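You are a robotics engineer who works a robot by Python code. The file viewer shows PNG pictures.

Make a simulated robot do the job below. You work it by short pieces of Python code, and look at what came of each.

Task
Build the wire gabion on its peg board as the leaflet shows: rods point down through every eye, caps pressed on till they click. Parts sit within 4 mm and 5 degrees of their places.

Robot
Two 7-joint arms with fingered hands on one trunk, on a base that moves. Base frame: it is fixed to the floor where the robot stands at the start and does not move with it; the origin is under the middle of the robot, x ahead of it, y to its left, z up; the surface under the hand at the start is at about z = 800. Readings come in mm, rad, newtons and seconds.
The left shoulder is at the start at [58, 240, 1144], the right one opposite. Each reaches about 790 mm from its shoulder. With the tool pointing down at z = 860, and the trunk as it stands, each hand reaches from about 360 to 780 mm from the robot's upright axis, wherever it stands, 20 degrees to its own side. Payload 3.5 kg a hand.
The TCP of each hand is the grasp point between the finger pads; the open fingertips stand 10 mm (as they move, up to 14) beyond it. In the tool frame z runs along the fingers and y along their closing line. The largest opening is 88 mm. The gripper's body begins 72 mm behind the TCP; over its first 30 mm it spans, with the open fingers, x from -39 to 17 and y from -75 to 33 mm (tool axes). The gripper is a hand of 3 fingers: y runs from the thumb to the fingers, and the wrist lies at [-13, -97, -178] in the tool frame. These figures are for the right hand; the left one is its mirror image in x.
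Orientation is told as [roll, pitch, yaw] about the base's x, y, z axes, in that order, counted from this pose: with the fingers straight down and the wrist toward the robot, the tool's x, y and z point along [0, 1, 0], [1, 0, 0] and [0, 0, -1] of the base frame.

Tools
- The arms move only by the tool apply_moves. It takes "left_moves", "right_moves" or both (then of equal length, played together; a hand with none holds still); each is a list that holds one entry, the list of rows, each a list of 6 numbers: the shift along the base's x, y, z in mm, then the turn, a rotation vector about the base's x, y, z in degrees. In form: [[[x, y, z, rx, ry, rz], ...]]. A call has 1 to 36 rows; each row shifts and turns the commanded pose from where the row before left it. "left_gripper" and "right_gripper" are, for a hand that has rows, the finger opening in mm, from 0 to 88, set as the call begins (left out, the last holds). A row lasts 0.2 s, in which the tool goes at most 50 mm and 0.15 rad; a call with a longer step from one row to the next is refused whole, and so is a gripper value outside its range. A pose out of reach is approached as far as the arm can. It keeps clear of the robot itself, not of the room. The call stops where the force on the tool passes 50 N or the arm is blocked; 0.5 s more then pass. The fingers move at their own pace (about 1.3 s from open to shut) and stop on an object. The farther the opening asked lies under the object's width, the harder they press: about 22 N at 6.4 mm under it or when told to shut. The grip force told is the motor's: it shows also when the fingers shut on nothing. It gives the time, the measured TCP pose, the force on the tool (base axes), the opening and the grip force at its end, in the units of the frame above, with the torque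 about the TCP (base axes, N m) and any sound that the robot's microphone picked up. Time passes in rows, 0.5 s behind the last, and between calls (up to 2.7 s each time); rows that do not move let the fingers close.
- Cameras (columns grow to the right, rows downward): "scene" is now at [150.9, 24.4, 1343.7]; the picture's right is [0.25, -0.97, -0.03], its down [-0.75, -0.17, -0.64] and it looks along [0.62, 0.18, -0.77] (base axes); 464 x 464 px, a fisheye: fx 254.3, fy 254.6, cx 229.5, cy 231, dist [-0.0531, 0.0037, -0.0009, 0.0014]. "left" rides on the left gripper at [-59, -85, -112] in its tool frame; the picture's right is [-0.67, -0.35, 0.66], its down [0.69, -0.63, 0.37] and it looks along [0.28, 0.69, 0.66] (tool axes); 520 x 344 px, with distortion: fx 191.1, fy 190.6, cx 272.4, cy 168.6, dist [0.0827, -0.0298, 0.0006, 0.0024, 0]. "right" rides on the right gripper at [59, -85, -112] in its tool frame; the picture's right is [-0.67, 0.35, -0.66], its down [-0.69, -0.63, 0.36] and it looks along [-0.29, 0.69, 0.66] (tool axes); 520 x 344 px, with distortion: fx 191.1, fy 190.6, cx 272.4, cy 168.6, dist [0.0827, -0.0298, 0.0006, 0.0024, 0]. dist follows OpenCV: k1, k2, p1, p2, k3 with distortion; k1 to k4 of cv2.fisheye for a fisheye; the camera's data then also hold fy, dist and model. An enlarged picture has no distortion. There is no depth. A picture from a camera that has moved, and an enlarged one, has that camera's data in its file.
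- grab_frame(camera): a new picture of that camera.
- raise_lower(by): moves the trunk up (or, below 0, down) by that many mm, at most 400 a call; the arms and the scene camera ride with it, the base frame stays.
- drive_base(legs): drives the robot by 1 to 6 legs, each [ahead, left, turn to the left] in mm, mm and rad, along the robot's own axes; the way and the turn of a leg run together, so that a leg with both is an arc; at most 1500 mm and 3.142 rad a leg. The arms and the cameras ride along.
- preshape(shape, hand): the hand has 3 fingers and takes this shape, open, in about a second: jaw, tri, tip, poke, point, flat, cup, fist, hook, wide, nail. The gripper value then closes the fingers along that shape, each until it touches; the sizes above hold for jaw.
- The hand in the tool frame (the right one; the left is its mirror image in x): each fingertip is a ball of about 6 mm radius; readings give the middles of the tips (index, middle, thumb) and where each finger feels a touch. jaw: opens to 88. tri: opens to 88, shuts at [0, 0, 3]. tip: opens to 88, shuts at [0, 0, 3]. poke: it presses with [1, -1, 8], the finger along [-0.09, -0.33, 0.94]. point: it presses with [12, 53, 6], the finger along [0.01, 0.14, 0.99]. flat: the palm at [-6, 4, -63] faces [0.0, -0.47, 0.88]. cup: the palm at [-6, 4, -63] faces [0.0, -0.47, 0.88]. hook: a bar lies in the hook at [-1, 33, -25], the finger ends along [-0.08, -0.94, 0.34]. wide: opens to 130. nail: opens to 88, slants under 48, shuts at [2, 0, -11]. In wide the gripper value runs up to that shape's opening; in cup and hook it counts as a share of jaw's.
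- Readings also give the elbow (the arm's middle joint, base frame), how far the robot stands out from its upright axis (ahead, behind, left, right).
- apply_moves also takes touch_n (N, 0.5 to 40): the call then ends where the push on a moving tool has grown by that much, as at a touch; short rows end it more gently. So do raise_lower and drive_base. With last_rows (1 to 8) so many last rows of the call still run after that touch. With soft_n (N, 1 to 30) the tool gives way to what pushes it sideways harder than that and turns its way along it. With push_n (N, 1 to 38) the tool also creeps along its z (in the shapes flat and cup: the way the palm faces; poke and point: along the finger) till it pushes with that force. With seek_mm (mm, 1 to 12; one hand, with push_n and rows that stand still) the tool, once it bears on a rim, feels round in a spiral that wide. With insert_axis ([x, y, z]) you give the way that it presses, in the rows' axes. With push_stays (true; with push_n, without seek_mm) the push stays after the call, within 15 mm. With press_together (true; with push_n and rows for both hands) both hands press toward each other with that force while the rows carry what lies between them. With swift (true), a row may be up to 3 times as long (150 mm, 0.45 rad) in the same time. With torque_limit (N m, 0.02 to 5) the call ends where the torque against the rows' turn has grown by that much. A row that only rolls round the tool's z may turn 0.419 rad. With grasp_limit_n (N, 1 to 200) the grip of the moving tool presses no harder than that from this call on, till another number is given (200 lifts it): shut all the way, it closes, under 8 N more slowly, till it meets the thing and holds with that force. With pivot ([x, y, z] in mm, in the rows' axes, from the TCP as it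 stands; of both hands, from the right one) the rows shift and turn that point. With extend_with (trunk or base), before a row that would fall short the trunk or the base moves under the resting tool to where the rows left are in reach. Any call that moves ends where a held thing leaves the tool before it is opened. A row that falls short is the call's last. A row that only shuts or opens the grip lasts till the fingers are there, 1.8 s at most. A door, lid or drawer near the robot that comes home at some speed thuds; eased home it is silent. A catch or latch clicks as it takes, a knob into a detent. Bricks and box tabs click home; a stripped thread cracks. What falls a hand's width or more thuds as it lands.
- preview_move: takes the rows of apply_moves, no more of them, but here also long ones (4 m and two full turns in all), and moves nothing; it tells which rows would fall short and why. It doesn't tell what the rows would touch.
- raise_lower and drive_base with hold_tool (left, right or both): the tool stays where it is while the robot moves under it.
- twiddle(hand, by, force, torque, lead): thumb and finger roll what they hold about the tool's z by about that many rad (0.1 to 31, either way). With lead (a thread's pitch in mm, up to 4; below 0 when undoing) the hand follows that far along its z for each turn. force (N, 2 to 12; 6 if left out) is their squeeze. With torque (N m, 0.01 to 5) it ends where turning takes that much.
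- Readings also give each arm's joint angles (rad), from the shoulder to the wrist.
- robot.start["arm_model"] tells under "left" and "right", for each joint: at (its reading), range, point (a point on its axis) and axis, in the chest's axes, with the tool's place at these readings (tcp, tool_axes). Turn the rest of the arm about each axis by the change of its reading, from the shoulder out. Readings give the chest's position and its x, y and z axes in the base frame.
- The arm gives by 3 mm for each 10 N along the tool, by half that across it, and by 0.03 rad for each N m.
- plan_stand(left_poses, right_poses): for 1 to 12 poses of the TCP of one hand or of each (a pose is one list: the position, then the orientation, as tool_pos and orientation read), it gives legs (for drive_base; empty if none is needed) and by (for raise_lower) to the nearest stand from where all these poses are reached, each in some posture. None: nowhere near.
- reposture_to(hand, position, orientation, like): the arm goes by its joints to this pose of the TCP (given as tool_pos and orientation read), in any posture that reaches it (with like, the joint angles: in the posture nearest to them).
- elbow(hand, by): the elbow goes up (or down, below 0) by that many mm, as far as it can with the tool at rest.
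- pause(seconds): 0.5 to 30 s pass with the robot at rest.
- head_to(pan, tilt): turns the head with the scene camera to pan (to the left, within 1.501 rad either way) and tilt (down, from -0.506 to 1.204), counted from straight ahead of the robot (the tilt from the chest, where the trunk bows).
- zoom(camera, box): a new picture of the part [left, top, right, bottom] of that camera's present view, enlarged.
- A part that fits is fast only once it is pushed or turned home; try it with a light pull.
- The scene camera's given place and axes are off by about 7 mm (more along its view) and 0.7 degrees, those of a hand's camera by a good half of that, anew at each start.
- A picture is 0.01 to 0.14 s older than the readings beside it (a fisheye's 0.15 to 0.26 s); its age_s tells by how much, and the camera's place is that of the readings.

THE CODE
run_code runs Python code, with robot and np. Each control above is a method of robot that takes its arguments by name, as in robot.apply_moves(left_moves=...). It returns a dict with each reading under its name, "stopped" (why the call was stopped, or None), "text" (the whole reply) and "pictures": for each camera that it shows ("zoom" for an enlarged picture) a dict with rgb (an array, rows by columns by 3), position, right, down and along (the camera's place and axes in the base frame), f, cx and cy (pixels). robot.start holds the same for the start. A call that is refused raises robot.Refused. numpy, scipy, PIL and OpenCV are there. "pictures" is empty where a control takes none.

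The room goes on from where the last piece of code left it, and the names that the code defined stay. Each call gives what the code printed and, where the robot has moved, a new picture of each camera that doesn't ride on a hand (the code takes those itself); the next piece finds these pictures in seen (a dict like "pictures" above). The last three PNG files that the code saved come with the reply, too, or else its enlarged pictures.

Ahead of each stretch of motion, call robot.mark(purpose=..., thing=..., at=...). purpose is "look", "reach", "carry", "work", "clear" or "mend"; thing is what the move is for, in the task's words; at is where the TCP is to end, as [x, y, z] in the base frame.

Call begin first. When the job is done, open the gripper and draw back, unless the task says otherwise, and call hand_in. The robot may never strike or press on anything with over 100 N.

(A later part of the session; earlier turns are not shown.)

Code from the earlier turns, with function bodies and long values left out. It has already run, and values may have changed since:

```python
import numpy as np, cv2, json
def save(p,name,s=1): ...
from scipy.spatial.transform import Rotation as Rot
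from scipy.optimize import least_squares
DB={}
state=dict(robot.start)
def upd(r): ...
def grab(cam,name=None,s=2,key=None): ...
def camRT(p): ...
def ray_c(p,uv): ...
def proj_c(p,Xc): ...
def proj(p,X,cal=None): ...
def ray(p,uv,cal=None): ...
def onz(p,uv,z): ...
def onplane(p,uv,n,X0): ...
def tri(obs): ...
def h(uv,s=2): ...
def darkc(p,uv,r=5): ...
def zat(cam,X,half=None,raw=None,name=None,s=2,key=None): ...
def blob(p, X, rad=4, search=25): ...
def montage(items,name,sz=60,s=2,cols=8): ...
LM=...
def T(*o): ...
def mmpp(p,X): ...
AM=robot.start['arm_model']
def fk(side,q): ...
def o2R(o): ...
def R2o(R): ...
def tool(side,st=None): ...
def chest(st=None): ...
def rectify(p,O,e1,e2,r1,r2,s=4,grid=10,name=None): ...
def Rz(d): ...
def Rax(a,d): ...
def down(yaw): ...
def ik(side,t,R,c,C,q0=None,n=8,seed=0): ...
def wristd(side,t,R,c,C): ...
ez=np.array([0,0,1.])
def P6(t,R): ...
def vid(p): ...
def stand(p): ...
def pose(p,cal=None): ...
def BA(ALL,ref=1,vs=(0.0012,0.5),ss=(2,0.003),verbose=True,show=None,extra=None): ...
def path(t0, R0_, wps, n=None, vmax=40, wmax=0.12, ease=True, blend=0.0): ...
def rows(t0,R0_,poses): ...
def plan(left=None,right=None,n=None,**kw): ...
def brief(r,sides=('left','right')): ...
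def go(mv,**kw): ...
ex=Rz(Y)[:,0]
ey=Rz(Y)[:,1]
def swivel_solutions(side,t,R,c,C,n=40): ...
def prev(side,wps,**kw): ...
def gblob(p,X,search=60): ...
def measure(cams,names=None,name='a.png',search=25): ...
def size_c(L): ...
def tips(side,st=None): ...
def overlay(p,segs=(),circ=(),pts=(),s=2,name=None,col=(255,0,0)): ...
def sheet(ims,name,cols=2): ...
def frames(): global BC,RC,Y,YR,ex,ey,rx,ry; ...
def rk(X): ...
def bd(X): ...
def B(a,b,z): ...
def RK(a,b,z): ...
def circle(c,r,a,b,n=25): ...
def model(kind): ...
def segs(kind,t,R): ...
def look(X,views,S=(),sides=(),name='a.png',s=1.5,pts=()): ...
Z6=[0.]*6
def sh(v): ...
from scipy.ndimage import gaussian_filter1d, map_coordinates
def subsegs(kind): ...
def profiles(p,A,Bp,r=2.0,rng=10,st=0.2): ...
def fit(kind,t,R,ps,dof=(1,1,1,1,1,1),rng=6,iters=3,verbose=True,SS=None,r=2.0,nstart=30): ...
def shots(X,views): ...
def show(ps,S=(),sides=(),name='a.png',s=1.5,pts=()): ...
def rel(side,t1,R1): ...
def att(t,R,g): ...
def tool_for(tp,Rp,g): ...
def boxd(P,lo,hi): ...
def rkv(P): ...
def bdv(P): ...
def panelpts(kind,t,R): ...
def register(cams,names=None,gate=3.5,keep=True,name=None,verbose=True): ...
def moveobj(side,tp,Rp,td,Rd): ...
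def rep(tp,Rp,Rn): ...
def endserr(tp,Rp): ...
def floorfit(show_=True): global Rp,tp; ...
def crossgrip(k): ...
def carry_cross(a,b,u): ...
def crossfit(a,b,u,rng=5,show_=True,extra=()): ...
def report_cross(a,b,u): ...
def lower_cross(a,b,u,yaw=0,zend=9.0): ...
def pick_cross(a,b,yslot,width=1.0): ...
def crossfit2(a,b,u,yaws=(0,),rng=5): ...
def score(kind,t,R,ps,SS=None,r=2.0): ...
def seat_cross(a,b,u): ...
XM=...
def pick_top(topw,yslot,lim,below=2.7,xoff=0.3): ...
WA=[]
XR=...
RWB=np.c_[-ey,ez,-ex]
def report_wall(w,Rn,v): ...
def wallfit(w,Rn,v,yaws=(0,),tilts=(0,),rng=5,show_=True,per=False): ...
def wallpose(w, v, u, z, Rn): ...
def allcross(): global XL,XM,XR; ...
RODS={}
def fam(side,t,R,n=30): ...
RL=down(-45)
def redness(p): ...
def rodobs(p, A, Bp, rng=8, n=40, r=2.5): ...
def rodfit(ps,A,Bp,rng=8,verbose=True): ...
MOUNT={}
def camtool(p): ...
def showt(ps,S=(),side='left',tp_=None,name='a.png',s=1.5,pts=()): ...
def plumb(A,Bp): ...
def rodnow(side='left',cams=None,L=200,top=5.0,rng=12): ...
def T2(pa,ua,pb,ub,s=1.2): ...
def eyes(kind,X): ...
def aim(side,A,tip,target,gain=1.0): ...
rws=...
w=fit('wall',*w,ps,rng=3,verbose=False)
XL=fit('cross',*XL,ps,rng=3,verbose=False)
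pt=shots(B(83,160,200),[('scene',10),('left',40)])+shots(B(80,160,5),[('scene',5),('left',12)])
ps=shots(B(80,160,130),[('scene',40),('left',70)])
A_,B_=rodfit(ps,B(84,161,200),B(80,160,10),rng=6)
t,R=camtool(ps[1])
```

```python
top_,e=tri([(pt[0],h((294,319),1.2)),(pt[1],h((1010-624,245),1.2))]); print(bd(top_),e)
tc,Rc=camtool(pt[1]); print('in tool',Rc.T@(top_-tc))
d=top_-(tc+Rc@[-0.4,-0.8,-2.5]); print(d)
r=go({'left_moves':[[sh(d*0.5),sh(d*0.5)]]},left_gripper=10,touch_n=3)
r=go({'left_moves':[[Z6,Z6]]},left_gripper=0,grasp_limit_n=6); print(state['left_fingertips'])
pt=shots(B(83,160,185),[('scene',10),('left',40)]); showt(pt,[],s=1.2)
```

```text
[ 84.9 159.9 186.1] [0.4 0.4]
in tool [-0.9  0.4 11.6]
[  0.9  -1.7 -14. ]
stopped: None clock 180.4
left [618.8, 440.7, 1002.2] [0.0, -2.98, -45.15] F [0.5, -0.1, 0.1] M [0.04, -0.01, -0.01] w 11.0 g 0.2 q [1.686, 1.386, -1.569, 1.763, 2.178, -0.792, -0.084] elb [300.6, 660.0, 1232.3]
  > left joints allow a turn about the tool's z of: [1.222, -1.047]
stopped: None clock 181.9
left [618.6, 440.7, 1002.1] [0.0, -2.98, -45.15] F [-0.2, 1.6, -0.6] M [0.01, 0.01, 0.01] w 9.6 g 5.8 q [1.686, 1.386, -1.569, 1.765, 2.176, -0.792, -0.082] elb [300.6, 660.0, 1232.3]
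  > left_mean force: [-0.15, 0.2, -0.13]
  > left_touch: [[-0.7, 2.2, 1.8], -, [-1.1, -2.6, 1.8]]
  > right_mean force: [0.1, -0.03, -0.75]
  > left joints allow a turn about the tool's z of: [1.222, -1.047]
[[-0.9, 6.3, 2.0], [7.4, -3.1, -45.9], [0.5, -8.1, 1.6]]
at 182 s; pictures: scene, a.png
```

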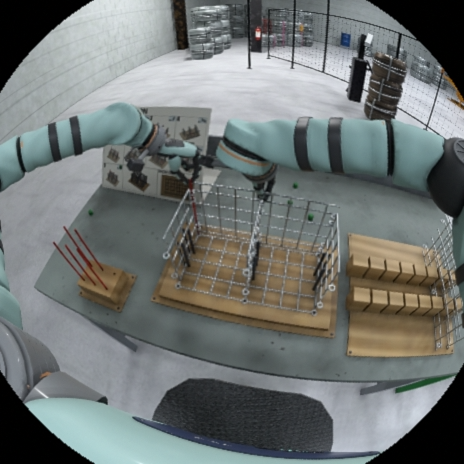

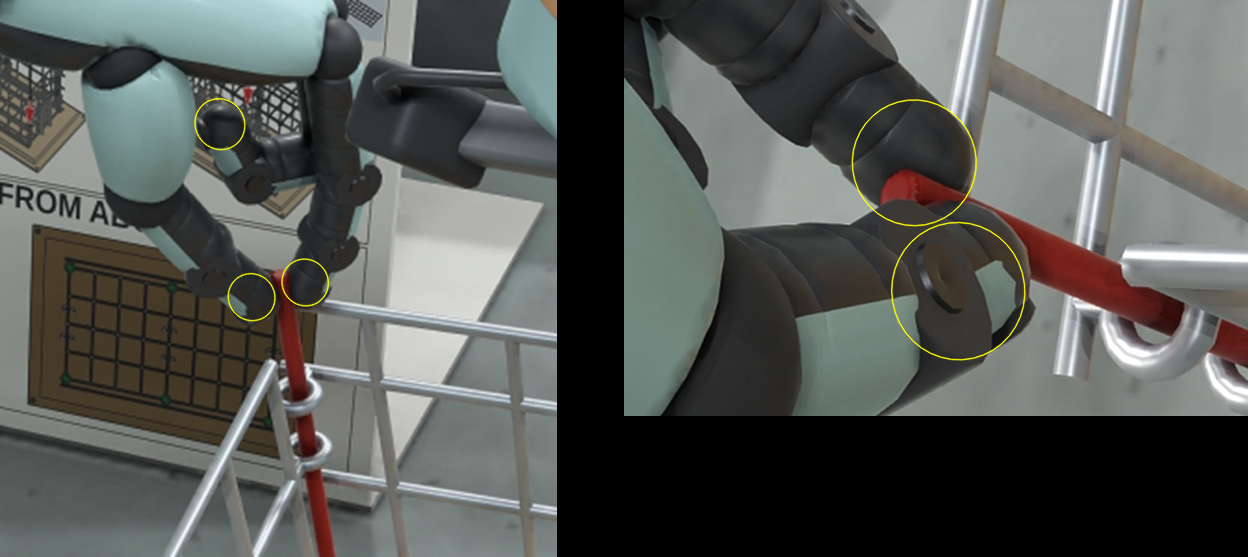

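```python
robot.mark(purpose='work',thing='first back rod and left cross panel plumb',at=[612.4,440.2,1002])
r=go({'left_moves':[[sh(-2.1*ex)]*3],'right_moves':[[sh(-0.5*ex)]*3]},touch_n=4); print(state['left_fingertips'])
def survey(cams=('scene','left'),wall=True,cross='L',rng=3):
    global w,XL,XM,XR
    register(list(cams),verbose=False)
    if wall:
        ps=shots(w[0]+84*ez,[(c,85 if c=='scene' else 150) for c in cams])
        w=fit('wall',*w,ps,rng=rng,verbose=False); print('wall eyes',(eyes('wall',w)[:,:2]-[[80,160],[80,160],[80,0],[80,0],[80,-160],[80,-160]]).round(1).tolist())
    for nm,u in(('L',160),('M',0),('R',-160)):
        if nm not in cross: continue
        X=globals()['X'+nm]; ps=shots(X[0]+80*ez,[(c,45 if c=='scene' else 130) for c in cams]); X=fit('cross',*X,ps,rng=rng,verbose=False); globals()['X'+nm]=X
        E=eyes('cross',X); print(nm,'eyes',(E[:,:2]-np.c_[np.sign(E[:,0])*80,[u]*4]).round(1).tolist(),E[:,2].round(1))
survey(cross='LM')
ps=shots(B(80,160,130),[('scene',40),('left',70)])
A_,B_=rodfit(ps,B(80,160,185),B(80,160,10),rng=6); print(bd(A_),bd(B_)); showt(ps,[],s=1.2)
```

```text
stopped: None clock 182.8
left [613.4, 439.8, 1003.6] [0.11, -2.98, -45.15] F [0.8, -0.2, -0.5] M [0.02, -0.01, -0.02] w 8.1 g 6.4 q [1.688, 1.403, -1.571, 1.792, 2.162, -0.785, -0.068] elb [294.8, 662.5, 1233.7]
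right [637.6, 283.8, 979.9] [-0.06, 0.29, -11.86] F [-0.8, 0.0, -1.2] M [-0.01, 0.02, 0.0] w 0.0 g 5.1 q [1.993, 0.344, -1.67, 1.372, -2.349, 1.625, -1.812] elb [472.9, 20.4, 1239.6]
  > left_touch: [[-0.6, 1.7, 1.6], -, [0.1, -2.9, 2.4]]
  > left joints allow a turn about the tool's z of: [1.222, -1.047]
  > right joints allow a turn about the tool's z of: [0.873, -1.222]
[[-0.9, 6.3, 2.0], [7.2, -2.6, -49.0], [0.2, -7.2, 2.4]]
wall eyes [[0.8, 0.4], [0.2, 0.2], [-0.6, 0.4], [-1.2, 0.2], [-2.0, 0.4], [-2.6, 0.2]]
L eyes [[1.1, 0.3], [0.8, 0.2], [1.1, 0.1], [0.8, -0.0]] [ 46.5 126.5  47.1 127.1]
M eyes [[0.1, -1.5], [0.2, -2.8], [0.1, 2.8], [0.2, 1.5]] [ 46.8 126.7  46.6 126.6]
n [31, 1] rms 0.06 width 4.1 lean [-1.2 -1.3]
[ 78.4 158.4 185. ] [ 82.4 161.9  10. ]
at 183 s; pictures: scene, a.png
```

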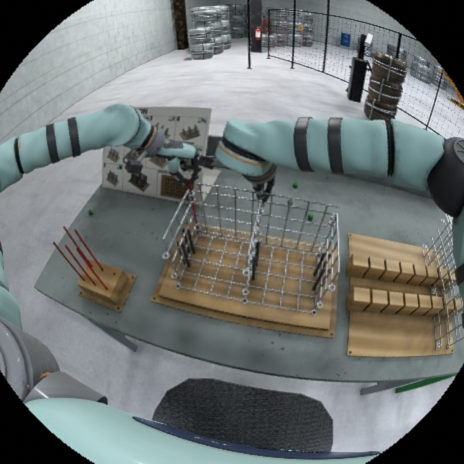

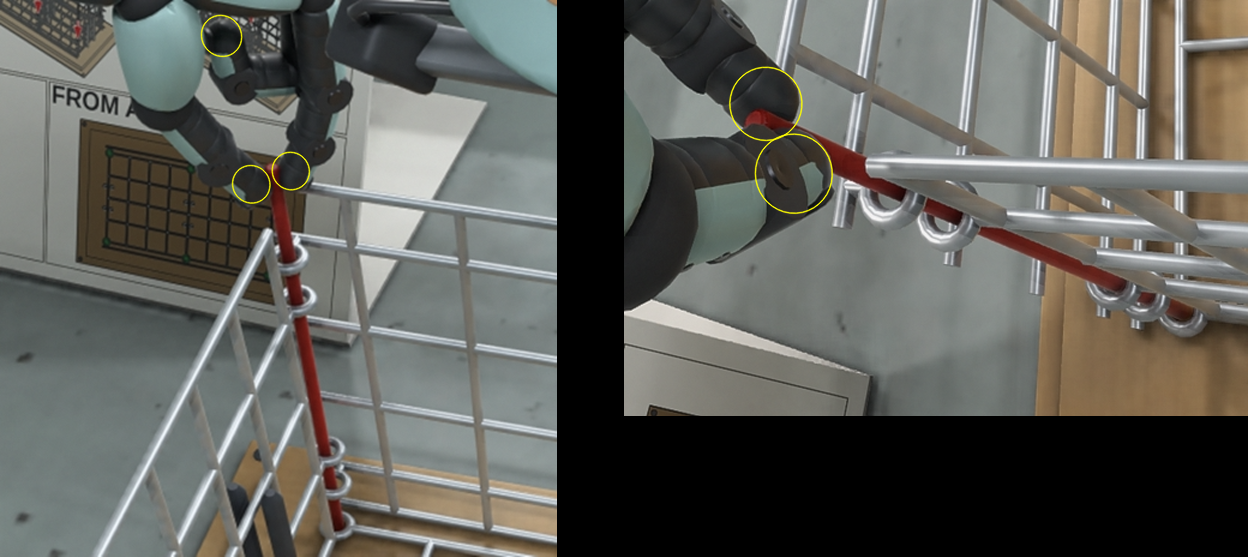

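```python
print('WA',[ (np.round(a,1), np.round(b,2).tolist()) for a,b in WA])
wf=WA[1]; topw=wf[0]+168*wf[1][:,1]; print('front wall top',topw,rk(topw))
c_,C_=chest(); print(c_)
def campx(side,t,R,X):
    tm,Rm=MOUNT[side]; d=(np.array(X).reshape(-1,3)-(t+R@tm))@(R@Rm); return np.c_[272+191*d[:,0]/d[:,2],169+191*d[:,1]/d[:,2],np.linalg.norm(d,axis=1)].round(0)
TG=[B(80,0,0),B(80,0,150),B(80,-160,0),B(80,-160,150)]
for tt,yaw in(([600,-263,1080],95),([600,-263,1080],105),([600,-200,1100],95),([640,-200,1100],80),([620,-230,1080],60)):
    print(tt,yaw,campx('right',np.array(tt,float),down(yaw),TG).tolist())
for nm,t,yaw in(('wait',[600,-263,1080],95),('pick',topw-10*ez,95),('lift',topw+70*ez,95),('mid',[470,0,1060],50),('pre',B(-130,0,175),-12),('pre',B(-130,0,175),5),('place',B(-90,0,161),-12),('place',B(-90,0,161),5)):
    print(nm,yaw,*fam('right',np.array(t,float),down(yaw),24),sep='\n    ')
```

```text
WA [(array([ 601.1, -213.7,  808.9]), [[-1.0, -0.0, -0.09], [-0.09, 0.02, 1.0], [-0.0, 1.0, -0.02]]), (array([ 605.4, -263.2,  809. ]), [[-1.0, -0.0, -0.09], [-0.09, 0.02, 1.0], [-0.0, 1.0, -0.02]])]
front wall top [ 604.7 -259.6  977. ] [ -0.6 -96.  171.1]
[ 111.2  169.9 1149.7]
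[600, -263, 1080] 95 [[288.0, 124.0, 736.0], [321.0, 100.0, 672.0], [273.0, 148.0, 607.0], [310.0, 123.0, 528.0]]
[600, -263, 1080] 105 [[302.0, 145.0, 740.0], [336.0, 124.0, 677.0], [284.0, 166.0, 610.0], [324.0, 144.0, 531.0]]
[600, -200, 1100] 95 [[277.0, 134.0, 694.0], [311.0, 110.0, 621.0], [260.0, 161.0, 573.0], [297.0, 137.0, 482.0]]
[640, -200, 1100] 80 [[244.0, 98.0, 680.0], [274.0, 65.0, 606.0], [230.0, 130.0, 560.0], [263.0, 98.0, 467.0]]
[620, -230, 1080] 60 [[206.0, 56.0, 676.0], [233.0, 8.0, 606.0], [204.0, 97.0, 555.0], [234.0, 53.0, 467.0]]
wait
    95
    A m0.69 q[1.42, 1.57, -1.17, 1.09, -1.52, 2.17, 0.78] el[339.0, -318.0, 1219.0]
    B m0.01 q[2.18, 1.51, -2.37, 1.08, -2.86, -1.92, -1.24] el[342.0, -291.0, 1288.0]
pick
    95
    A m1.03 q[1.37, 1.54, -1.47, 1.14, -1.18, 1.77, 0.79] el[346.0, -318.0, 1199.0]
    B m0.04 q[1.96, 1.42, -2.48, 1.13, -2.82, -1.61, -1.6] el[372.0, -283.0, 1258.0]
lift
    95
    A m0.87 q[1.52, 1.57, -1.44, 1.11, -1.32, 1.99, 0.79] el[341.0, -315.0, 1224.0]
    B m0.07 q[1.96, 0.59, 2.11, 1.11, -0.52, -2.79, -1.51] el[478.0, -110.0, 1250.0]
mid
    50
    A m0.03 q[2.79, -0.19, 2.52, 2.48, 1.14, 1.76, 0.33] el[306.0, 152.0, 1362.0]
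    B m0.11 q[-0.13, 2.17, 0.48, 2.4, 2.12, -0.71, 0.43] el[252.0, -304.0, 1314.0]
pre
    -12
    A m0.22 q[1.99, 0.3, -1.43, 2.06, -2.65, 2.28, -1.52] el[470.0, 34.0, 1242.0]
    B m0.06 q[1.93, 0.29, -1.38, 2.06, 2.19, -2.39, -2.94] el[474.0, 32.0, 1225.0]
pre
    5
    A m0.35 q[2.54, 0.34, -1.85, 2.17, -2.06, 1.26, -1.11] el[383.0, 51.0, 1380.0]
    B m0.17 q[2.2, 0.39, -1.6, 2.17, 1.83, -1.74, 2.83] el[450.0, 20.0, 1306.0]
place
    -12
    A m0.09 q[1.89, 0.32, -1.43, 1.97, -2.77, 2.28, -1.66] el[480.0, 18.0, 1214.0]
    B m0.19 q[2.49, 0.26, -1.91, 1.97, 1.96, -1.36, 2.82] el[392.0, 70.0, 1359.0]
place
    5
    A m0.42 q[2.12, 0.42, -1.64, 2.08, -2.44, 1.7, -1.48] el[463.0, 7.0, 1285.0]
    B m0.33 q[2.63, 0.26, -2.05, 2.07, 1.71, -0.98, 2.6] el[361.0, 72.0, 1388.0]
at 183 s; pictures: none, as the robot has not moved
```

```python
tl,Rl=tool('left'); tr,Rr=tool('right')
X=RODS['BM'][0]; hov=X-RL@[-0.4,-0.8,14]
WAIT=np.array([625,-200,1090.])
wl=[(tl+[0,0,25],Rl),((tl+hov)/2+[0,0,40],RL),(hov+[0,0,10],RL),(hov,RL)]
wr=[(tr+[0,0,30],Rr),(np.array([632,200,1060.]),down(0)),(WAIT,down(80))]
mv=plan(left=wl,right=wr,blend=0.4); print(len(mv['left_moves'][0]),robot.preview_move(**mv)['text'])
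print(np.round(mv['left_moves'][0][:3],1),np.round(mv['right_moves'][0][:3],1))
```

```text
16 right hand would fall short: row 10, 11, 12, 13, 14, 15, 16 (row 10: joint 7 at its end (1 is at the shoulder); short by 25.0 mm and 0.087 rad; another posture of the arm reaches the last pose; with extend_with the robot looks for a place from which the rows are in reach)
left fingertips at the last pose, as now bent (base frame): [[414.0, 617.0, 1016.0], [414.0, 628.0, 1067.0], [406.0, 627.0, 1016.0]]
right fingertips at the last pose, as now bent (base frame): [[619.0, -203.0, 1087.0], [633.0, -205.0, 1086.0], [625.0, -202.0, 1088.0]]
[[  0.    0.   10.4   0.   -0.   -0. ]
 [ -5.9   5.4  13.9   0.1   0.1   0. ]
 [-13.6  12.4   5.1   0.3   0.3   0. ]] [[ -0.1  -0.8  19.3  -0.    0.   -0. ]
 [ -1.6 -24.4  25.7   0.   -0.1   3.6]
 [ -2.3 -33.9  20.3   0.   -0.1   4.8]]
at 183 s; pictures: scene
```

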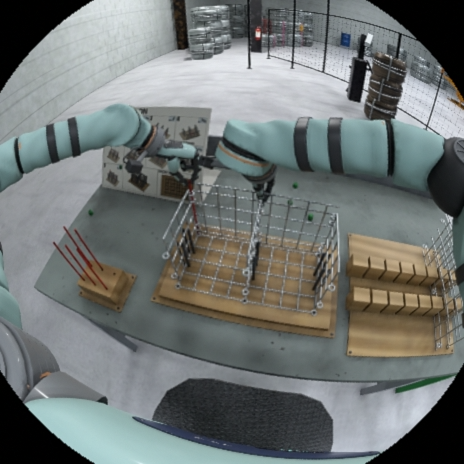

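```python
def trace(side,poses,q0=None,wm=0.02,verbose=True):
    rg=np.array(AM[side]['range']); mid=rg.mean(1); hw=(rg[:,1]-rg[:,0])/2; q=np.array(state[side+'_joint angles'] if q0 is None else q0,float); out=[]
    for t,R in poses:
        tc=C_.T@(np.array(t,float)-c_); Rc=C_.T@R; qp=q.copy()
        def f(q):
            a,Bm,_=fk(side,q); return np.r_[(a-tc)/100,Rot.from_matrix(Bm@Rc.T).as_rotvec(),0.03*(q-qp),wm*((q-mid)/hw)**5]
        s=least_squares(f,np.clip(q,rg[:,0]+1e-4,rg[:,1]-1e-4),bounds=(rg[:,0],rg[:,1])); q=s.x; out.append(q)
        if verbose: print(np.round(t),np.degrees(R2o(R)).round(0),q.round(2).tolist(),'err %.3f'%np.linalg.norm(s.fun[:6]),(c_+C_@fk(side,q)[2][3]).round(0))
    return out
_=trace('right',path(tr,Rr,wr,n=16))
sv=set()
for k,p in DB.items():
    st=p.get('state')
    if not st: continue
    key=tuple(np.round(np.array(st['right_tool_pos'])/60))+(round(st['right_orientation'][2]*3),)
    if key in sv: continue
    sv.add(key); print(st['right_tool_pos'],np.degrees(st['right_orientation']).round(0),st['right_joint angles'])
```

```text
[ 638.  284. 1000.] [ -0.   0. -12.] [2.04, 0.34, -1.68, 1.35, -2.29, 1.61, -1.83] err 0.000 [ 470.   23. 1253.]
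[ 636.  259. 1025.] [-0.  0. -8.] [2.08, 0.46, -1.69, 1.48, -2.25, 1.57, -1.86] err 0.000 [ 469.   -9. 1277.]
[ 634.  225. 1045.] [-0.  0. -4.] [2.11, 0.61, -1.69, 1.63, -2.23, 1.51, -1.91] err 0.000 [ 466.  -51. 1295.]
[ 632.  191. 1061.] [0. 0. 2.] [2.12, 0.76, -1.69, 1.75, -2.2, 1.44, -1.98] err 0.000 [ 458.  -93. 1306.]
[ 631.  157. 1063.] [0. 0. 9.] [2.1, 0.9, -1.69, 1.85, -2.18, 1.33, -2.08] err 0.000 [ 449. -136. 1306.]
[ 631.  123. 1066.] [ 0.  0. 15.] [2.08, 1.04, -1.69, 1.92, -2.13, 1.23, -2.22] err 0.000 [ 436. -176. 1302.]
[ 630.   89. 1068.] [ 0.  0. 22.] [2.05, 1.17, -1.7, 1.96, -2.05, 1.12, -2.4] err 0.001 [ 418. -212. 1297.]
[ 629.   55. 1071.] [ 0.  0. 29.] [2.03, 1.3, -1.7, 1.97, -1.92, 1.02, -2.63] err 0.001 [ 397. -242. 1291.]
[ 629.   21. 1073.] [ 0.  0. 36.] [2.0, 1.4, -1.7, 1.96, -1.75, 0.96, -2.91] err 0.002 [ 377. -267. 1285.]
[ 628.  -13. 1076.] [ 0.  0. 43.] [2.28, 1.46, -2.07, 1.99, -1.61, 0.75, -3.0] err 0.101 [ 347. -273. 1313.]
[ 628.  -47. 1079.] [ 0.  0. 49.] [2.56, 1.48, -2.44, 2.04, -1.59, 0.57, -3.0] err 0.246 [ 319. -275. 1337.]
[ 627.  -81. 1081.] [ 0.  0. 56.] [2.65, 1.56, -2.57, 2.07, -1.72, 0.54, -3.0] err 0.393 [ 299. -291. 1331.]
[ 626. -115. 1084.] [ 0.  0. 63.] [2.66, 1.67, -2.57, 2.1, -1.89, 0.59, -3.0] err 0.555 [ 282. -310. 1309.]
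[ 626. -149. 1086.] [ 0.  0. 70.] [2.66, 1.77, -2.57, 2.11, -2.05, 0.63, -3.0] err 0.729 [ 267. -325. 1289.]
[ 625. -183. 1089.] [ 0.  0. 77.] [2.64, 1.85, -2.57, 2.11, -2.19, 0.63, -3.0] err 0.910 [ 254. -335. 1270.]
[ 625. -200. 1090.] [ 0.  0. 80.] [2.63, 1.9, -2.57, 2.11, -2.26, 0.61, -3.0] err 1.001 [ 247. -340. 1259.]
[341.1, 32.9, 1160.7] [0. 0. 0.] [2.316, 0.712, -1.265, 2.091, -2.166, 2.0, -1.909]
[432.0, 231.2, 1161.1] [-0.  0.  5.] [2.318, 0.716, -1.264, 2.093, -2.164, 2.0, -1.909]
[559.5, -135.6, 1120.4] [ 0. -0. 95.] [1.477, 1.656, -1.051, 1.613, -1.304, 1.854, 1.382]
[587.0, -66.3, 989.9] [ 0. -0. 95.] [1.272, 1.456, -1.089, 1.705, -1.302, 1.431, 1.58]
[585.3, -65.7, 991.9] [ 0. -0. 95.] [1.271, 1.461, -1.082, 1.712, -1.304, 1.433, 1.583]
[534.0, 431.4, 1078.0] [ 0.  0. 94.] [1.936, 0.18, -1.199, 1.03, -1.604, 1.272, 2.457]
[530.0, 433.2, 1070.4] [-3.  2. 75.] [1.962, 0.19, -1.239, 1.182, -1.911, 1.255, 3.007]
[530.3, 434.1, 981.2] [-3.  2. 80.] [1.765, 0.136, -1.258, 1.21, -2.039, 1.159, 2.969]
[590.8, -114.2, 990.6] [-0. -0. 95.] [1.0, 1.438, -0.744, 1.609, -1.464, 1.646, 1.443]
[591.2, -116.5, 989.9] [-0.  0. 95.] [1.0, 1.442, -0.744, 1.609, -1.464, 1.648, 1.442]
[552.0, 271.9, 1073.9] [-0.  0. 94.] [1.609, 0.6, -0.939, 1.58, -1.864, 1.499, 2.447]
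[543.5, 270.0, 1072.3] [-4.  0. 70.] [1.566, 0.599, -0.895, 1.813, -2.306, 1.593, 3.009]
[549.2, 271.6, 981.7] [-5. -0. 72.] [1.384, 0.565, -0.977, 1.831, -2.428, 1.456, 3.018]
[543.8, 269.7, 977.5] [-5. -0. 72.] [1.361, 0.559, -0.967, 1.854, -2.459, 1.477, 3.021]
[596.0, -161.4, 989.5] [ 0. -0. 95.] [0.923, 1.436, -0.642, 1.477, -1.538, 1.805, 1.262]
[595.8, -163.2, 991.3] [ 0. -0. 95.] [0.923, 1.445, -0.641, 1.48, -1.531, 1.806, 1.26]
[561.2, 114.3, 1085.7] [ 0. -0. 96.] [1.372, 0.963, -0.691, 1.778, -1.782, 1.717, 2.155]
[558.8, 113.8, 991.7] [  0.  -0. 102.] [1.201, 0.929, -0.768, 1.799, -1.81, 1.595, 2.009]
[561.0, 113.2, 987.2] [  0.  -0. 102.] [1.194, 0.927, -0.771, 1.798, -1.815, 1.588, 2.016]
[600.9, -208.8, 1002.8] [ -0.  -0. -85.] [1.993, 1.452, -1.976, 1.876, -2.429, 2.016, -1.496]
[603.0, -213.1, 999.2] [ -0.  -0. -85.] [1.981, 1.456, -1.974, 1.868, -2.431, 2.004, -1.496]
[705.0, 200.2, 1023.3] [0. 0. 5.] [1.941, 0.665, -1.604, 1.433, -2.238, 1.349, -2.22]
[664.4, 287.4, 989.2] [  0.   0. -14.] [2.011, 0.302, -1.684, 1.215, -2.29, 1.595, -1.887]
at 183 s; pictures: none, as the robot has not moved
```

```python
wr=[(tr+[0,0,30],Rr),(np.array([632,200,1050.]),down(-20)),(np.array([610,-150,1050.]),down(-70)),(topw+35*ez,down(-85))]
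q=trace('right',path(tr,Rr,wr,n=6))[-1]
t0=topw-10*ez
wr2=[(topw+60*ez,down(-85)),(np.array([540,-110,1040.]),down(-110)),(np.array([470,-30,1040.]),down(-170)),(B(-130,0,190),down(-190)),(B(-90,0,161),down(-192))]
print(); _=trace('right',path(t0,down(-85),wr2,n=12),q0=q)
for tgt,yaw in((LM['hBM'],-65),(LM['hBR'],-75)):
    print(); t0=np.array([411,623,1000.]); o=np.array([*tgt[:2],1196]); 
    _=trace('left',path(t0,RL,[(t0+60*ez,RL),(np.array([500,520,1196.]),down(-45)),(o,down(yaw)),(o-194*ez,down(yaw))],n=8),q0=[1.85,2.18,-1.873,2.18,2.429,-0.99,-0.511])
```

```text
[ 636.  258. 1022.] [ -0.   0. -14.] [2.08, 0.43, -1.68, 1.44, -2.28, 1.66, -1.82] err 0.000 [ 469.    0. 1272.]
[ 629.  146. 1050.] [  0.   0. -28.] [2.15, 0.73, -1.75, 1.73, -2.26, 1.76, -1.69] err 0.001 [ 457.  -83. 1310.]
[ 621.   28. 1050.] [  0.   0. -45.] [2.17, 1.0, -1.86, 1.91, -2.27, 1.85, -1.58] err 0.000 [ 432. -161. 1320.]
[ 614.  -89. 1050.] [  0.   0. -61.] [2.19, 1.26, -1.98, 1.96, -2.32, 1.92, -1.57] err 0.000 [ 393. -230. 1315.]
[ 607. -204. 1031.] [  0.   0. -77.] [2.14, 1.47, -2.07, 1.89, -2.39, 1.95, -1.59] err 0.000 [ 356. -279. 1293.]
[ 605. -260. 1012.] [  0.   0. -85.] [2.06, 1.54, -2.08, 1.81, -2.41, 1.92, -1.58] err 0.000 [ 344. -295. 1278.]

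[ 605. -260. 1009.] [  0.   0. -85.] [2.04, 1.54, -2.06, 1.81, -2.41, 1.92, -1.58] err 0.000 [ 344. -296. 1276.]
[ 582. -208. 1038.] [  0.   0. -94.] [2.15, 1.46, -2.06, 1.88, -2.38, 2.16, -1.47] err 0.000 [ 356. -277. 1295.]
[ 549. -130. 1040.] [   0.    0. -107.] [2.15, 1.31, -1.99, 1.95, -2.23, 2.33, -1.16] err 0.000 [ 388. -243. 1305.]
[ 527.  -96. 1040.] [   0.    0. -121.] [2.12, 1.24, -1.92, 1.93, -2.08, 2.39, -0.91] err 0.000 [ 403. -227. 1303.]
[ 510.  -76. 1040.] [   0.    0. -135.] [2.07, 1.22, -1.86, 1.91, -1.94, 2.41, -0.65] err 0.000 [ 409. -224. 1296.]
[ 494.  -57. 1040.] [   0.    0. -150.] [2.01, 1.22, -1.78, 1.9, -1.78, 2.36, -0.34] err 0.000 [ 413. -227. 1285.]
[ 477.  -38. 1040.] [   0.    0. -164.] [1.94, 1.24, -1.69, 1.92, -1.6, 2.25, 0.01] err 0.001 [ 412. -235. 1274.]
[ 461.   20. 1035.] [   0.    0. -173.] [1.88, 1.14, -1.58, 1.93, -1.42, 2.07, 0.39] err 0.001 [ 435. -212. 1261.]
[ 446.  103. 1026.] [   0.    0. -179.] [1.84, 0.92, -1.49, 1.87, -1.31, 1.88, 0.72] err 0.000 [ 467. -157. 1244.]
[ 432.  186. 1017.] [  0.   0. 175.] [1.84, 0.69, -1.44, 1.75, -1.25, 1.74, 0.98] err 0.000 [ 486.  -92. 1229.]
[ 424.  262. 1005.] [  0.   0. 170.] [1.85, 0.47, -1.42, 1.57, -1.24, 1.64, 1.13] err 0.000 [ 489.  -27. 1214.]
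[458. 265. 981.] [  0.   0. 168.] [1.82, 0.43, -1.47, 1.43, -1.26, 1.67, 1.03] err 0.000 [ 490.  -19. 1200.]

[ 411.  623. 1051.] [  0.   0. -45.] [1.92, 2.21, -1.8, 2.01, 2.61, -1.26, -0.51] err 0.001 [  64.  688. 1234.]
[ 454.  573. 1126.] [  0.   0. -45.] [2.04, 2.03, -1.65, 1.97, 2.64, -1.38, -0.18] err 0.001 [ 116.  694. 1250.]
[ 502.  517. 1196.] [  0.   0. -45.] [2.15, 1.78, -1.57, 1.83, 2.67, -1.48, 0.06] err 0.001 [ 185.  683. 1282.]
[ 550.  426. 1196.] [  0.   0. -53.] [2.1, 1.5, -1.5, 1.75, 2.63, -1.38, 0.07] err 0.000 [ 262.  652. 1301.]
[ 598.  335. 1196.] [  0.   0. -60.] [2.05, 1.18, -1.42, 1.55, 2.6, -1.37, 0.06] err 0.001 [ 340.  596. 1304.]
[ 627.  280. 1156.] [  0.   0. -65.] [1.96, 0.99, -1.37, 1.44, 2.51, -1.31, 0.01] err 0.000 [ 384.  558. 1280.]
[ 627.  280. 1053.] [  0.   0. -65.] [1.76, 0.99, -1.38, 1.58, 2.28, -1.09, -0.04] err 0.001 [ 392.  574. 1231.]
[ 627.  280. 1002.] [  0.   0. -65.] [1.67, 0.96, -1.4, 1.6, 2.17, -1.0, -0.06] err 0.000 [ 396.  577. 1203.]

[ 412.  622. 1062.] [  0.   0. -45.] [1.93, 2.21, -1.77, 2.01, 2.63, -1.29, -0.48] err 0.001 [  65.  688. 1234.]
[ 469.  555. 1149.] [  0.   0. -45.] [2.08, 1.96, -1.62, 1.93, 2.65, -1.42, -0.09] err 0.001 [ 137.  693. 1259.]
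[ 519.  465. 1196.] [  0.   0. -49.] [2.15, 1.65, -1.55, 1.84, 2.64, -1.41, 0.09] err 0.001 [ 219.  671. 1294.]
[ 561.  348. 1196.] [  0.   0. -58.] [2.11, 1.31, -1.48, 1.73, 2.58, -1.31, 0.13] err 0.000 [ 307.  619. 1312.]
[ 603.  231. 1196.] [  0.   0. -67.] [2.08, 0.91, -1.39, 1.44, 2.56, -1.33, 0.1] err 0.001 [ 385.  530. 1310.]
[ 642.  121. 1188.] [  0.   0. -75.] [2.07, 0.47, -1.26, 0.93, 2.56, -1.48, -0.03] err 0.002 [ 429.  408. 1283.]
[ 642.  121. 1064.] [  0.   0. -75.] [1.84, 0.5, -1.29, 1.18, 2.29, -1.22, -0.05] err 0.001 [ 446.  438. 1218.]
[ 642.  121. 1002.] [  0.   0. -75.] [1.73, 0.48, -1.31, 1.21, 2.17, -1.11, -0.09] err 0.000 [ 449.  442. 1181.]
at 183 s; pictures: none, as the robot has not moved
```

```python
tl,Rl=tool('left'); tr,Rr=tool('right')
robot.mark(purpose='clear',thing='first back rod and back wall',at=[float(x) for x in tr+[0,4,22]])
r=go({'left_moves':[[Z6,sh(3*ez),sh(8*ez),sh(12*ez)]],'right_moves':[[sh(2*ey+0.5*ez),sh(2*ey+3*ez),sh(7*ez),sh(12*ez)]]},left_gripper=14,right_gripper=4.5,touch_n=5)
print(state['right_fingertips'])
survey(cams=('scene','left','right'),cross='LM')
pt=shots(B(80,0,160),[('scene',20),('right',70)]); show(pt,[],['right'],s=1.2)
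```

```text
stopped: None clock 184.5
left [611.5, 438.2, 1025.4] [0.0, -2.98, -45.15] F [0.4, -0.2, 0.7] M [0.02, 0.02, -0.02] w 14.0 g 0.1 q [1.723, 1.415, -1.548, 1.785, 2.206, -0.85, -0.047] elb [290.8, 661.3, 1239.8]
right [637.0, 287.4, 1001.3] [-0.06, 0.29, -11.86] F [0.5, -0.2, 0.1] M [0.0, -0.04, -0.02] w 5.9 g 0.1 q [2.033, 0.349, -1.656, 1.358, -2.316, 1.644, -1.848] elb [466.5, 21.6, 1249.2]
  > left joints allow a turn about the tool's z of: [1.222, -1.047]
  > right joints allow a turn about the tool's z of: [0.698, -1.222]
[[4.9, 7.8, 3.5], [-10.4, 7.9, 3.3], [-0.1, -10.5, 1.9]]
wall eyes [[1.5, 2.5], [3.3, 2.4], [1.4, 2.5], [3.2, 2.4], [1.4, 2.5], [3.2, 2.4]]
L eyes [[0.8, 0.8], [1.0, 0.9], [0.8, 0.6], [1.0, 0.8]] [ 46.1 126.1  45.7 125.7]
M eyes [[0.9, -1.1], [1.0, -1.9], [0.9, 0.4], [1.0, -0.3]] [ 44.6 124.6  44.4 124.4]
at 185 s; pictures: scene, a.png
```

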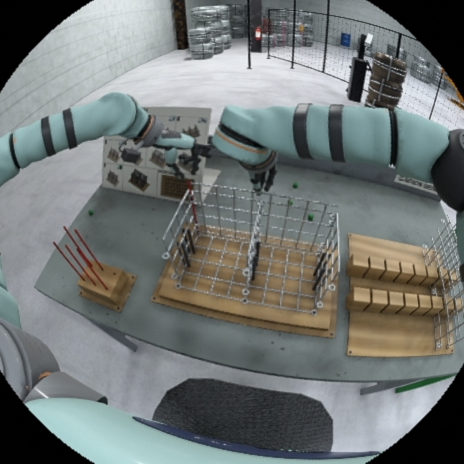

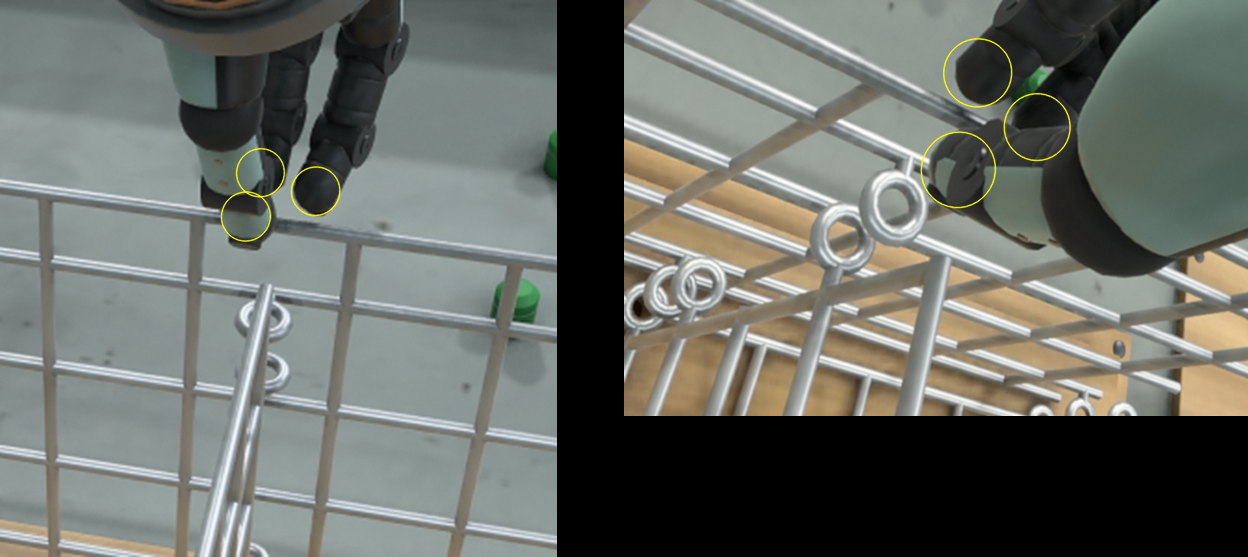

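```python
tl,Rl=tool('left'); tr,Rr=tool('right')
X=RODS['BM'][0]; hov=X-RL@[-0.4,-0.8,14]
wl=[((tl+hov)/2+[0,0,25],RL),(hov+[0,0,8],RL),(hov,RL)]
wr=[(np.array([634,240,1045.]),down(-15)),(np.array([610,-150,1050.]),down(-70)),(topw+45*ez,down(-85))]
robot.mark(purpose='reach',thing='second back rod (left hand); front wall (right hand)',at=[float(x) for x in X-[0,0,4]])
mv=plan(left=wl,right=wr,blend=0.5,vmax=45,wmax=0.14); print(len(mv['left_moves'][0]))
r=go(mv,left_gripper=14,right_gripper=24)
def rodtop(ps,X,d=None,verbose=False):
    # top-face centre of a rod near X, from its outline in several pictures
    d=-ez if d is None else d; obs=[]
    for p in ps:
        if p is None: continue
        ob=rodobs(p,X+d*4,X+d*30,rng=5,n=14)
        if len(ob)<3: continue
        R,t=pose(p); m=ob[0][2]; s=np.array([o[0] for o in ob])*26+4; of=np.array([(o[1]-(X+d*si))@m for o,si in zip(ob,s)])
        o0=np.median(of); v=(X-t)/np.linalg.norm(X-t); a=np.cross(v,m); a*=np.sign(-a@d)   # image direction up the rod
        L=np.arange(-8,9,0.05); uv=proj(p,X+o0*m+L[:,None]*a); pr=map_coordinates(redness(p),[uv[:,1],uv[:,0]],order=1,mode='nearest')
        th=0.5*pr[:100].max(); i0=int(np.argmax(pr[:100]>th)); i=i0+int(np.argmax(pr[i0:]<th)); e=L[i]-2.3*abs(v@d)
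        obs.append((p,proj(p,X+o0*m+e*a)[0]))
        if verbose: print(p['cam'],o0,e)
    if len(obs)<2: return None,None
    return tri(obs)
def pickcheck(X,side='left'):
    register(['scene',side],verbose=False)
    ps=shots(X-8*ez,[('scene',14),(side,45)]); Xt,e=rodtop(ps,X); tc,Rc=camtool(ps[1]); t,R=tool(side)
    print('top',Xt,e,'in tool: by camera',Rc.T@(Xt-tc),'by reading',R.T@(Xt-t),state[side+'_fingertips'])
    showt(ps,[],side,pts=[Xt],s=1.2); return Xt,0.65*tc+0.35*t,R
Xt,tc,Rc=pickcheck(X)
```

```text
14
stopped: None clock 188.4
left [411.0, 623.1, 1019.6] [0.0, -0.46, -44.92] F [-0.2, 0.7, -0.2] M [0.02, 0.02, 0.03] w 13.7 g 0.1 q [1.648, 2.192, -1.677, 2.033, 2.642, -1.087, -0.675] elb [65.8, 685.1, 1249.8]
right [605.3, -260.1, 1022.3] [0.06, -0.06, -84.97] F [-0.8, -0.7, 0.1] M [0.04, -0.03, 0.02] w 23.9 g 0.1 q [2.068, 1.552, -2.046, 1.805, -2.431, 1.969, -1.635] elb [337.6, -294.7, 1275.0]
  > left joints allow a turn about the tool's z of: [0.349, -2.269]
  > right joints allow a turn about the tool's z of: [4.538, -1.396]
top [ 411.3  623.1 1005. ] [0.2 0.2] in tool: by camera [-0.3  0.3 14.6] by reading [ 0.2  0.1 14.6] [[-0.2, 12.4, 2.7], [7.1, -3.2, -39.8], [0.1, -12.6, 3.1]]
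at 188 s; pictures: scene, a.png
```

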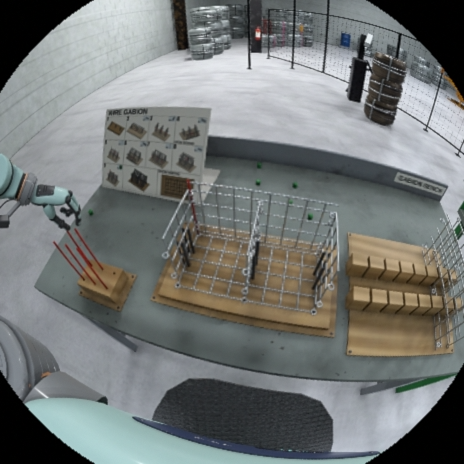

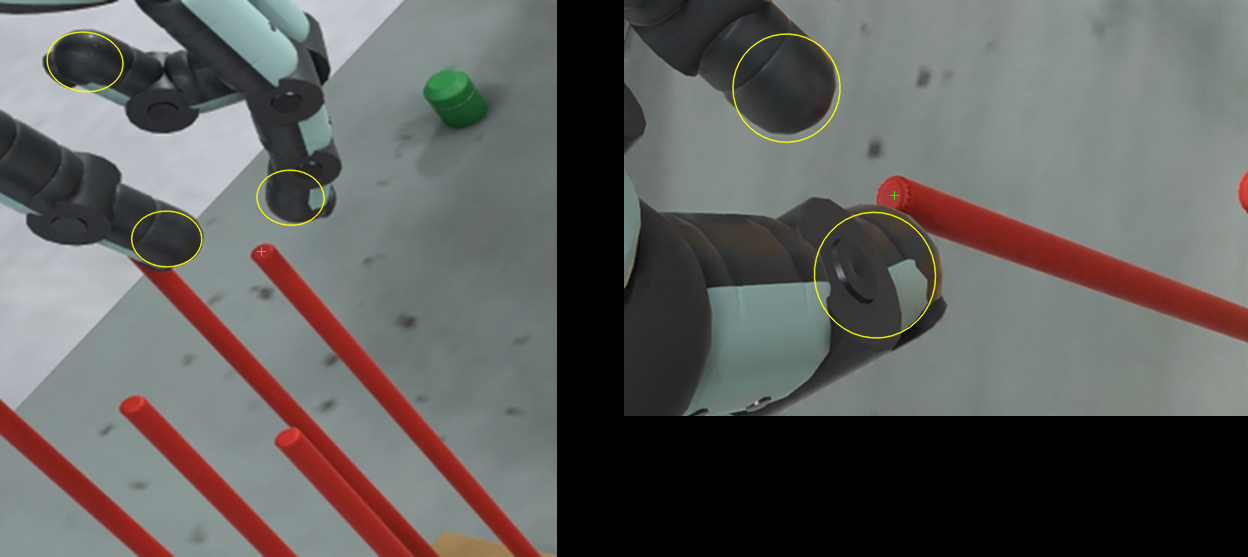

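```python
def pinch(Xt,tc,Rc,depth=4.0,lim=6,side='left'):
    tt=np.array(state[side+'_fingertips']); mid=(tt[0]+tt[2])/2
    d=Xt-(tc+Rc@[mid[0]-0.4,mid[1],-depth])
    go({side+'_moves':[[sh(d*0.55),sh(d*0.45)]]})
    go({side+'_moves':[[Z6,Z6]]},**{side+'_gripper':0},grasp_limit_n=lim); tt=np.array(state[side+'_fingertips']); print(tt.tolist())
    return tt[0,1]-tt[2,1]>12.3
def carry(hole,yaw,via,ztip=1004,depth=4.0,n=None):
    t,R=tool('left'); z=ztip+200-depth; tg=np.array([hole[0]-2,hole[1],z])
    wl=[(t+55*ez,R),(np.array([via[0],via[1],z+2]),down((yaw-45)/2 if yaw<-45 else -45)),(tg,down(yaw))]
    mv=plan(left=wl,blend=0.45,vmax=36,n=n); P=t+np.cumsum(np.array(mv['left_moves'][0])[:,:3],0); print(np.c_[bd(P)[:,:2],P[:,2]-200+depth].round(0).tolist())
    return mv
ok=pinch(Xt,tc,Rc); print(ok)
if ok:
    mv=carry(LM['hBM'],-65,(495,510)); print(robot.preview_move(**mv)['text'])
```

```text
stopped: None clock 189.2
left [411.8, 622.9, 1001.7] [0.0, -0.46, -44.92] F [-0.8, -0.8, -0.9] M [-0.02, 0.0, 0.0] w 13.7 g 0.0 q [1.628, 2.176, -1.721, 2.042, 2.62, -1.018, -0.73] elb [69.9, 687.0, 1251.2]
  > left joints allow a turn about the tool's z of: [0.524, -2.269]
stopped: None clock 191.2
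left [412.9, 622.8, 1000.5] [0.0, -0.46, -44.92] F [0.4, 0.7, 0.6] M [0.02, -0.04, 0.01] w 0.2 g 6.1 q [1.628, 2.176, -1.723, 2.039, 2.621, -1.018, -0.735] elb [69.9, 687.0, 1251.2]
  > left_mean force: [0.12, -0.02, 0.01]
  > right_mean force: [-0.08, 0.1, 0.07]
  > left joints allow a turn about the tool's z of: [0.524, -0.698]
[[-0.2, 5.0, 2.3], [7.4, -3.4, -47.9], [0.1, -4.2, 2.3]]
False
at 191 s; pictures: scene
```

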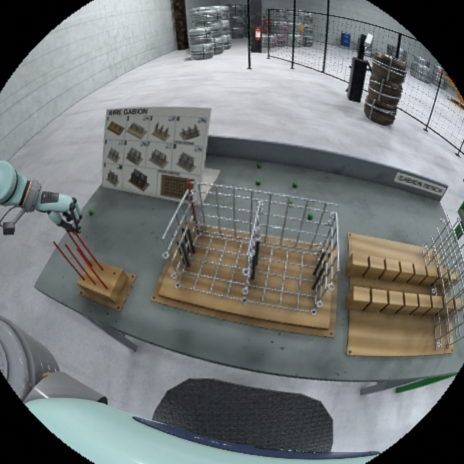

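```python
register(['scene','left'],verbose=False)
ps=shots(X-60*ez,[('scene',30),('left',70)])
A_,B_=rodfit(ps,X,RODS['BM'][1]); t,R=camtool(ps[1]); print(A_,B_,'top in tool',R.T@(A_-t),t)
ps=shots(X,[('scene',12),('left',30)])
showt(ps,[np.array([A_,B_])],s=1.2)
```

```text
n [40, 40] rms 0.1 width 4.3 lean [-1.3 -2. ]
[ 404.3  616.3 1004.9] [407.9 621.6 850.1] top in tool [-10.2   0.1  -4.4] [ 411.5  623.5 1000.5]
at 191 s; pictures: a.png
```

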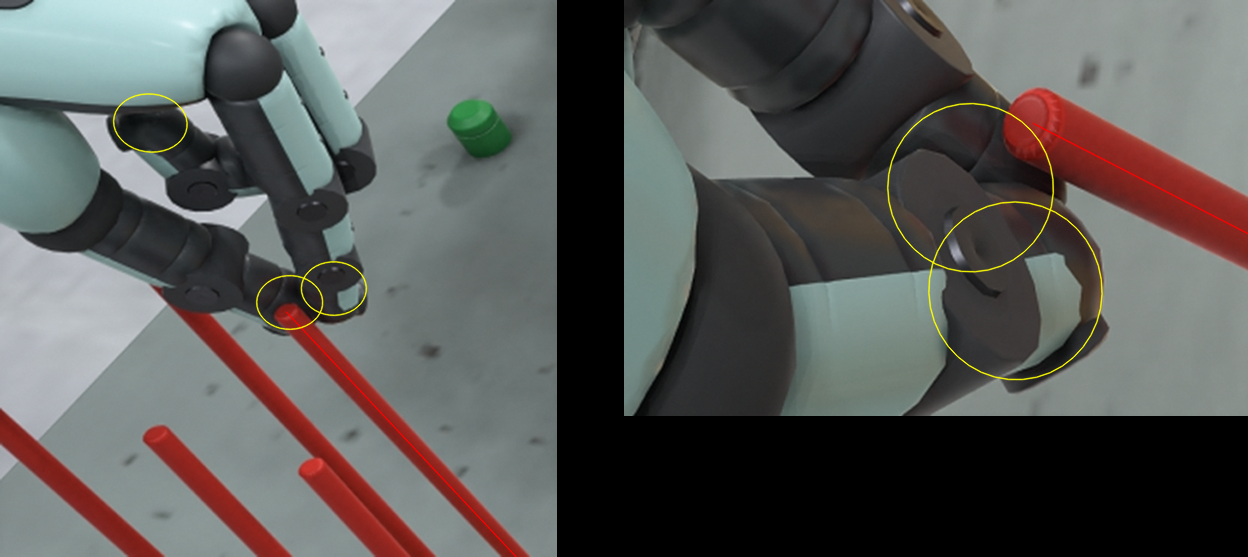

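```python
X=A_.copy(); t,R=tool('left')
robot.mark(purpose='mend',thing='second back rod',at=[float(X[0]),float(X[1]),990.])
d=X+19*ez-t
r=go({'left_moves':[[sh(d*[0,0,0.4]),sh(d*[0.3,0.3,0.45]),sh(d*[0.7,0.7,0.15])]]},left_gripper=14)
r=upd(robot.preshape(shape='nail',hand='left')); print(state['left_fingertips'])
r=go({'left_moves':[[Z6,Z6,sh(-3*ez),sh(-5*ez)]]},left_gripper=16); print(state['left_fingertips'])
register(['scene','left'],verbose=False)
ps=shots(X+10*ez,[('scene',14),('left',45)]); showt(ps,[],s=1.5)
```

```text
stopped: None clock 192.3
left [404.3, 617.2, 1024.0] [0.11, -0.46, -44.92] F [0.5, 0.4, 0.2] M [0.0, -0.02, -0.01] w 12.7 g 0.0 q [1.635, 2.22, -1.651, 2.068, 2.641, -1.093, -0.656] elb [57.4, 683.3, 1248.8]
  > left joints allow a turn about the tool's z of: [0.524, -2.094]
[[-0.6, 48.2, 1.8], [7.1, -2.5, -40.0], [0.7, -49.9, 0.7]]
stopped: None clock 195.7
left [405.2, 617.7, 1016.5] [0.0, -0.46, -44.92] F [0.6, 0.1, 0.4] M [-0.01, 0.0, -0.01] w 16.4 g 0.1 q [1.628, 2.213, -1.672, 2.072, 2.632, -1.063, -0.681] elb [60.6, 681.8, 1251.3]
  > left joints allow a turn about the tool's z of: [0.524, -2.094]
[[-2.7, 14.8, -10.0], [7.1, -2.5, -40.0], [-2.2, -15.2, -11.1]]
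at 196 s; pictures: scene, a.png
```

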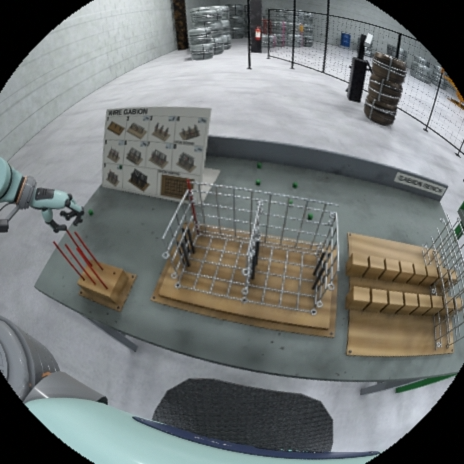

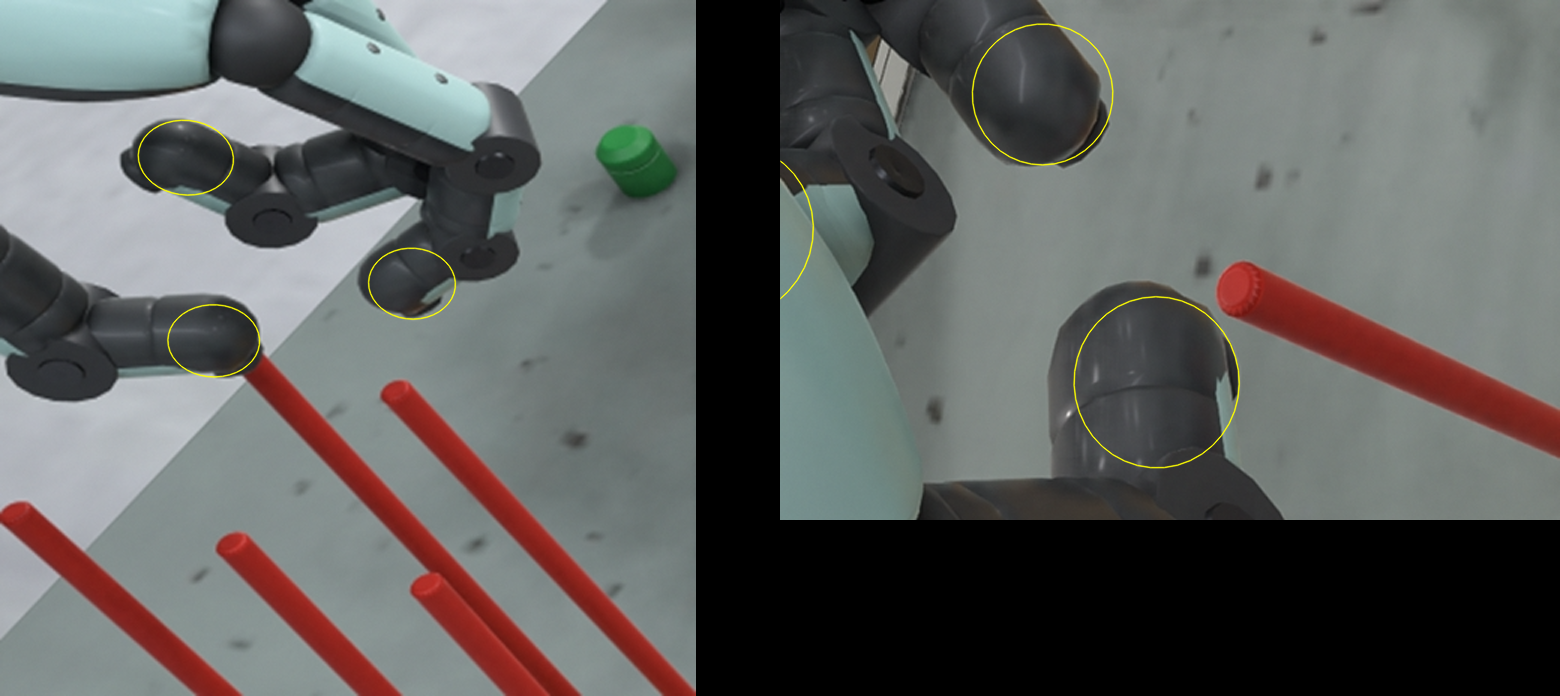

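```python
tc,Rc=camtool(ps[1]); t,R=tool('left')
Xt,e=rodtop(ps,X); print(Xt,e,'rod in tool',Rc.T@(Xt-tc),R.T@(Xt-t))
I_,e1=tri([(ps[0],h((401,282),1.5)),(ps[1],h((1036-780,100),1.5))]); Th,e2=tri([(ps[0],h((220,334),1.5)),(ps[1],h((1143-780,365),1.5))])
print(e1,e2,'index',Rc.T@(I_-tc),'thumb',Rc.T@(Th-tc))
tt=tips('left'); pz=[zat('scene',(tt[0]+tt[2])/2,half=8),zat('left',tt[0],half=20),zat('left',tt[2],half=24)]
ims=[np.clip(255*(overlay(p,s=1.5)/255.)**0.55,0,255).astype(np.uint8) for p in pz]; sheet(ims,'a.png')
```

```text
[ 404.9  616.7 1004.7] [0.2 0.2] rod in tool [ 0.1  1.1 11.6] [-0.9  0.4 11.9]
[0.4 0.4] [0.6 0.6] index [ -2.   14.2 -10.9] thumb [ -1.4 -13.3 -11.6]
at 196 s; pictures: a.png
```

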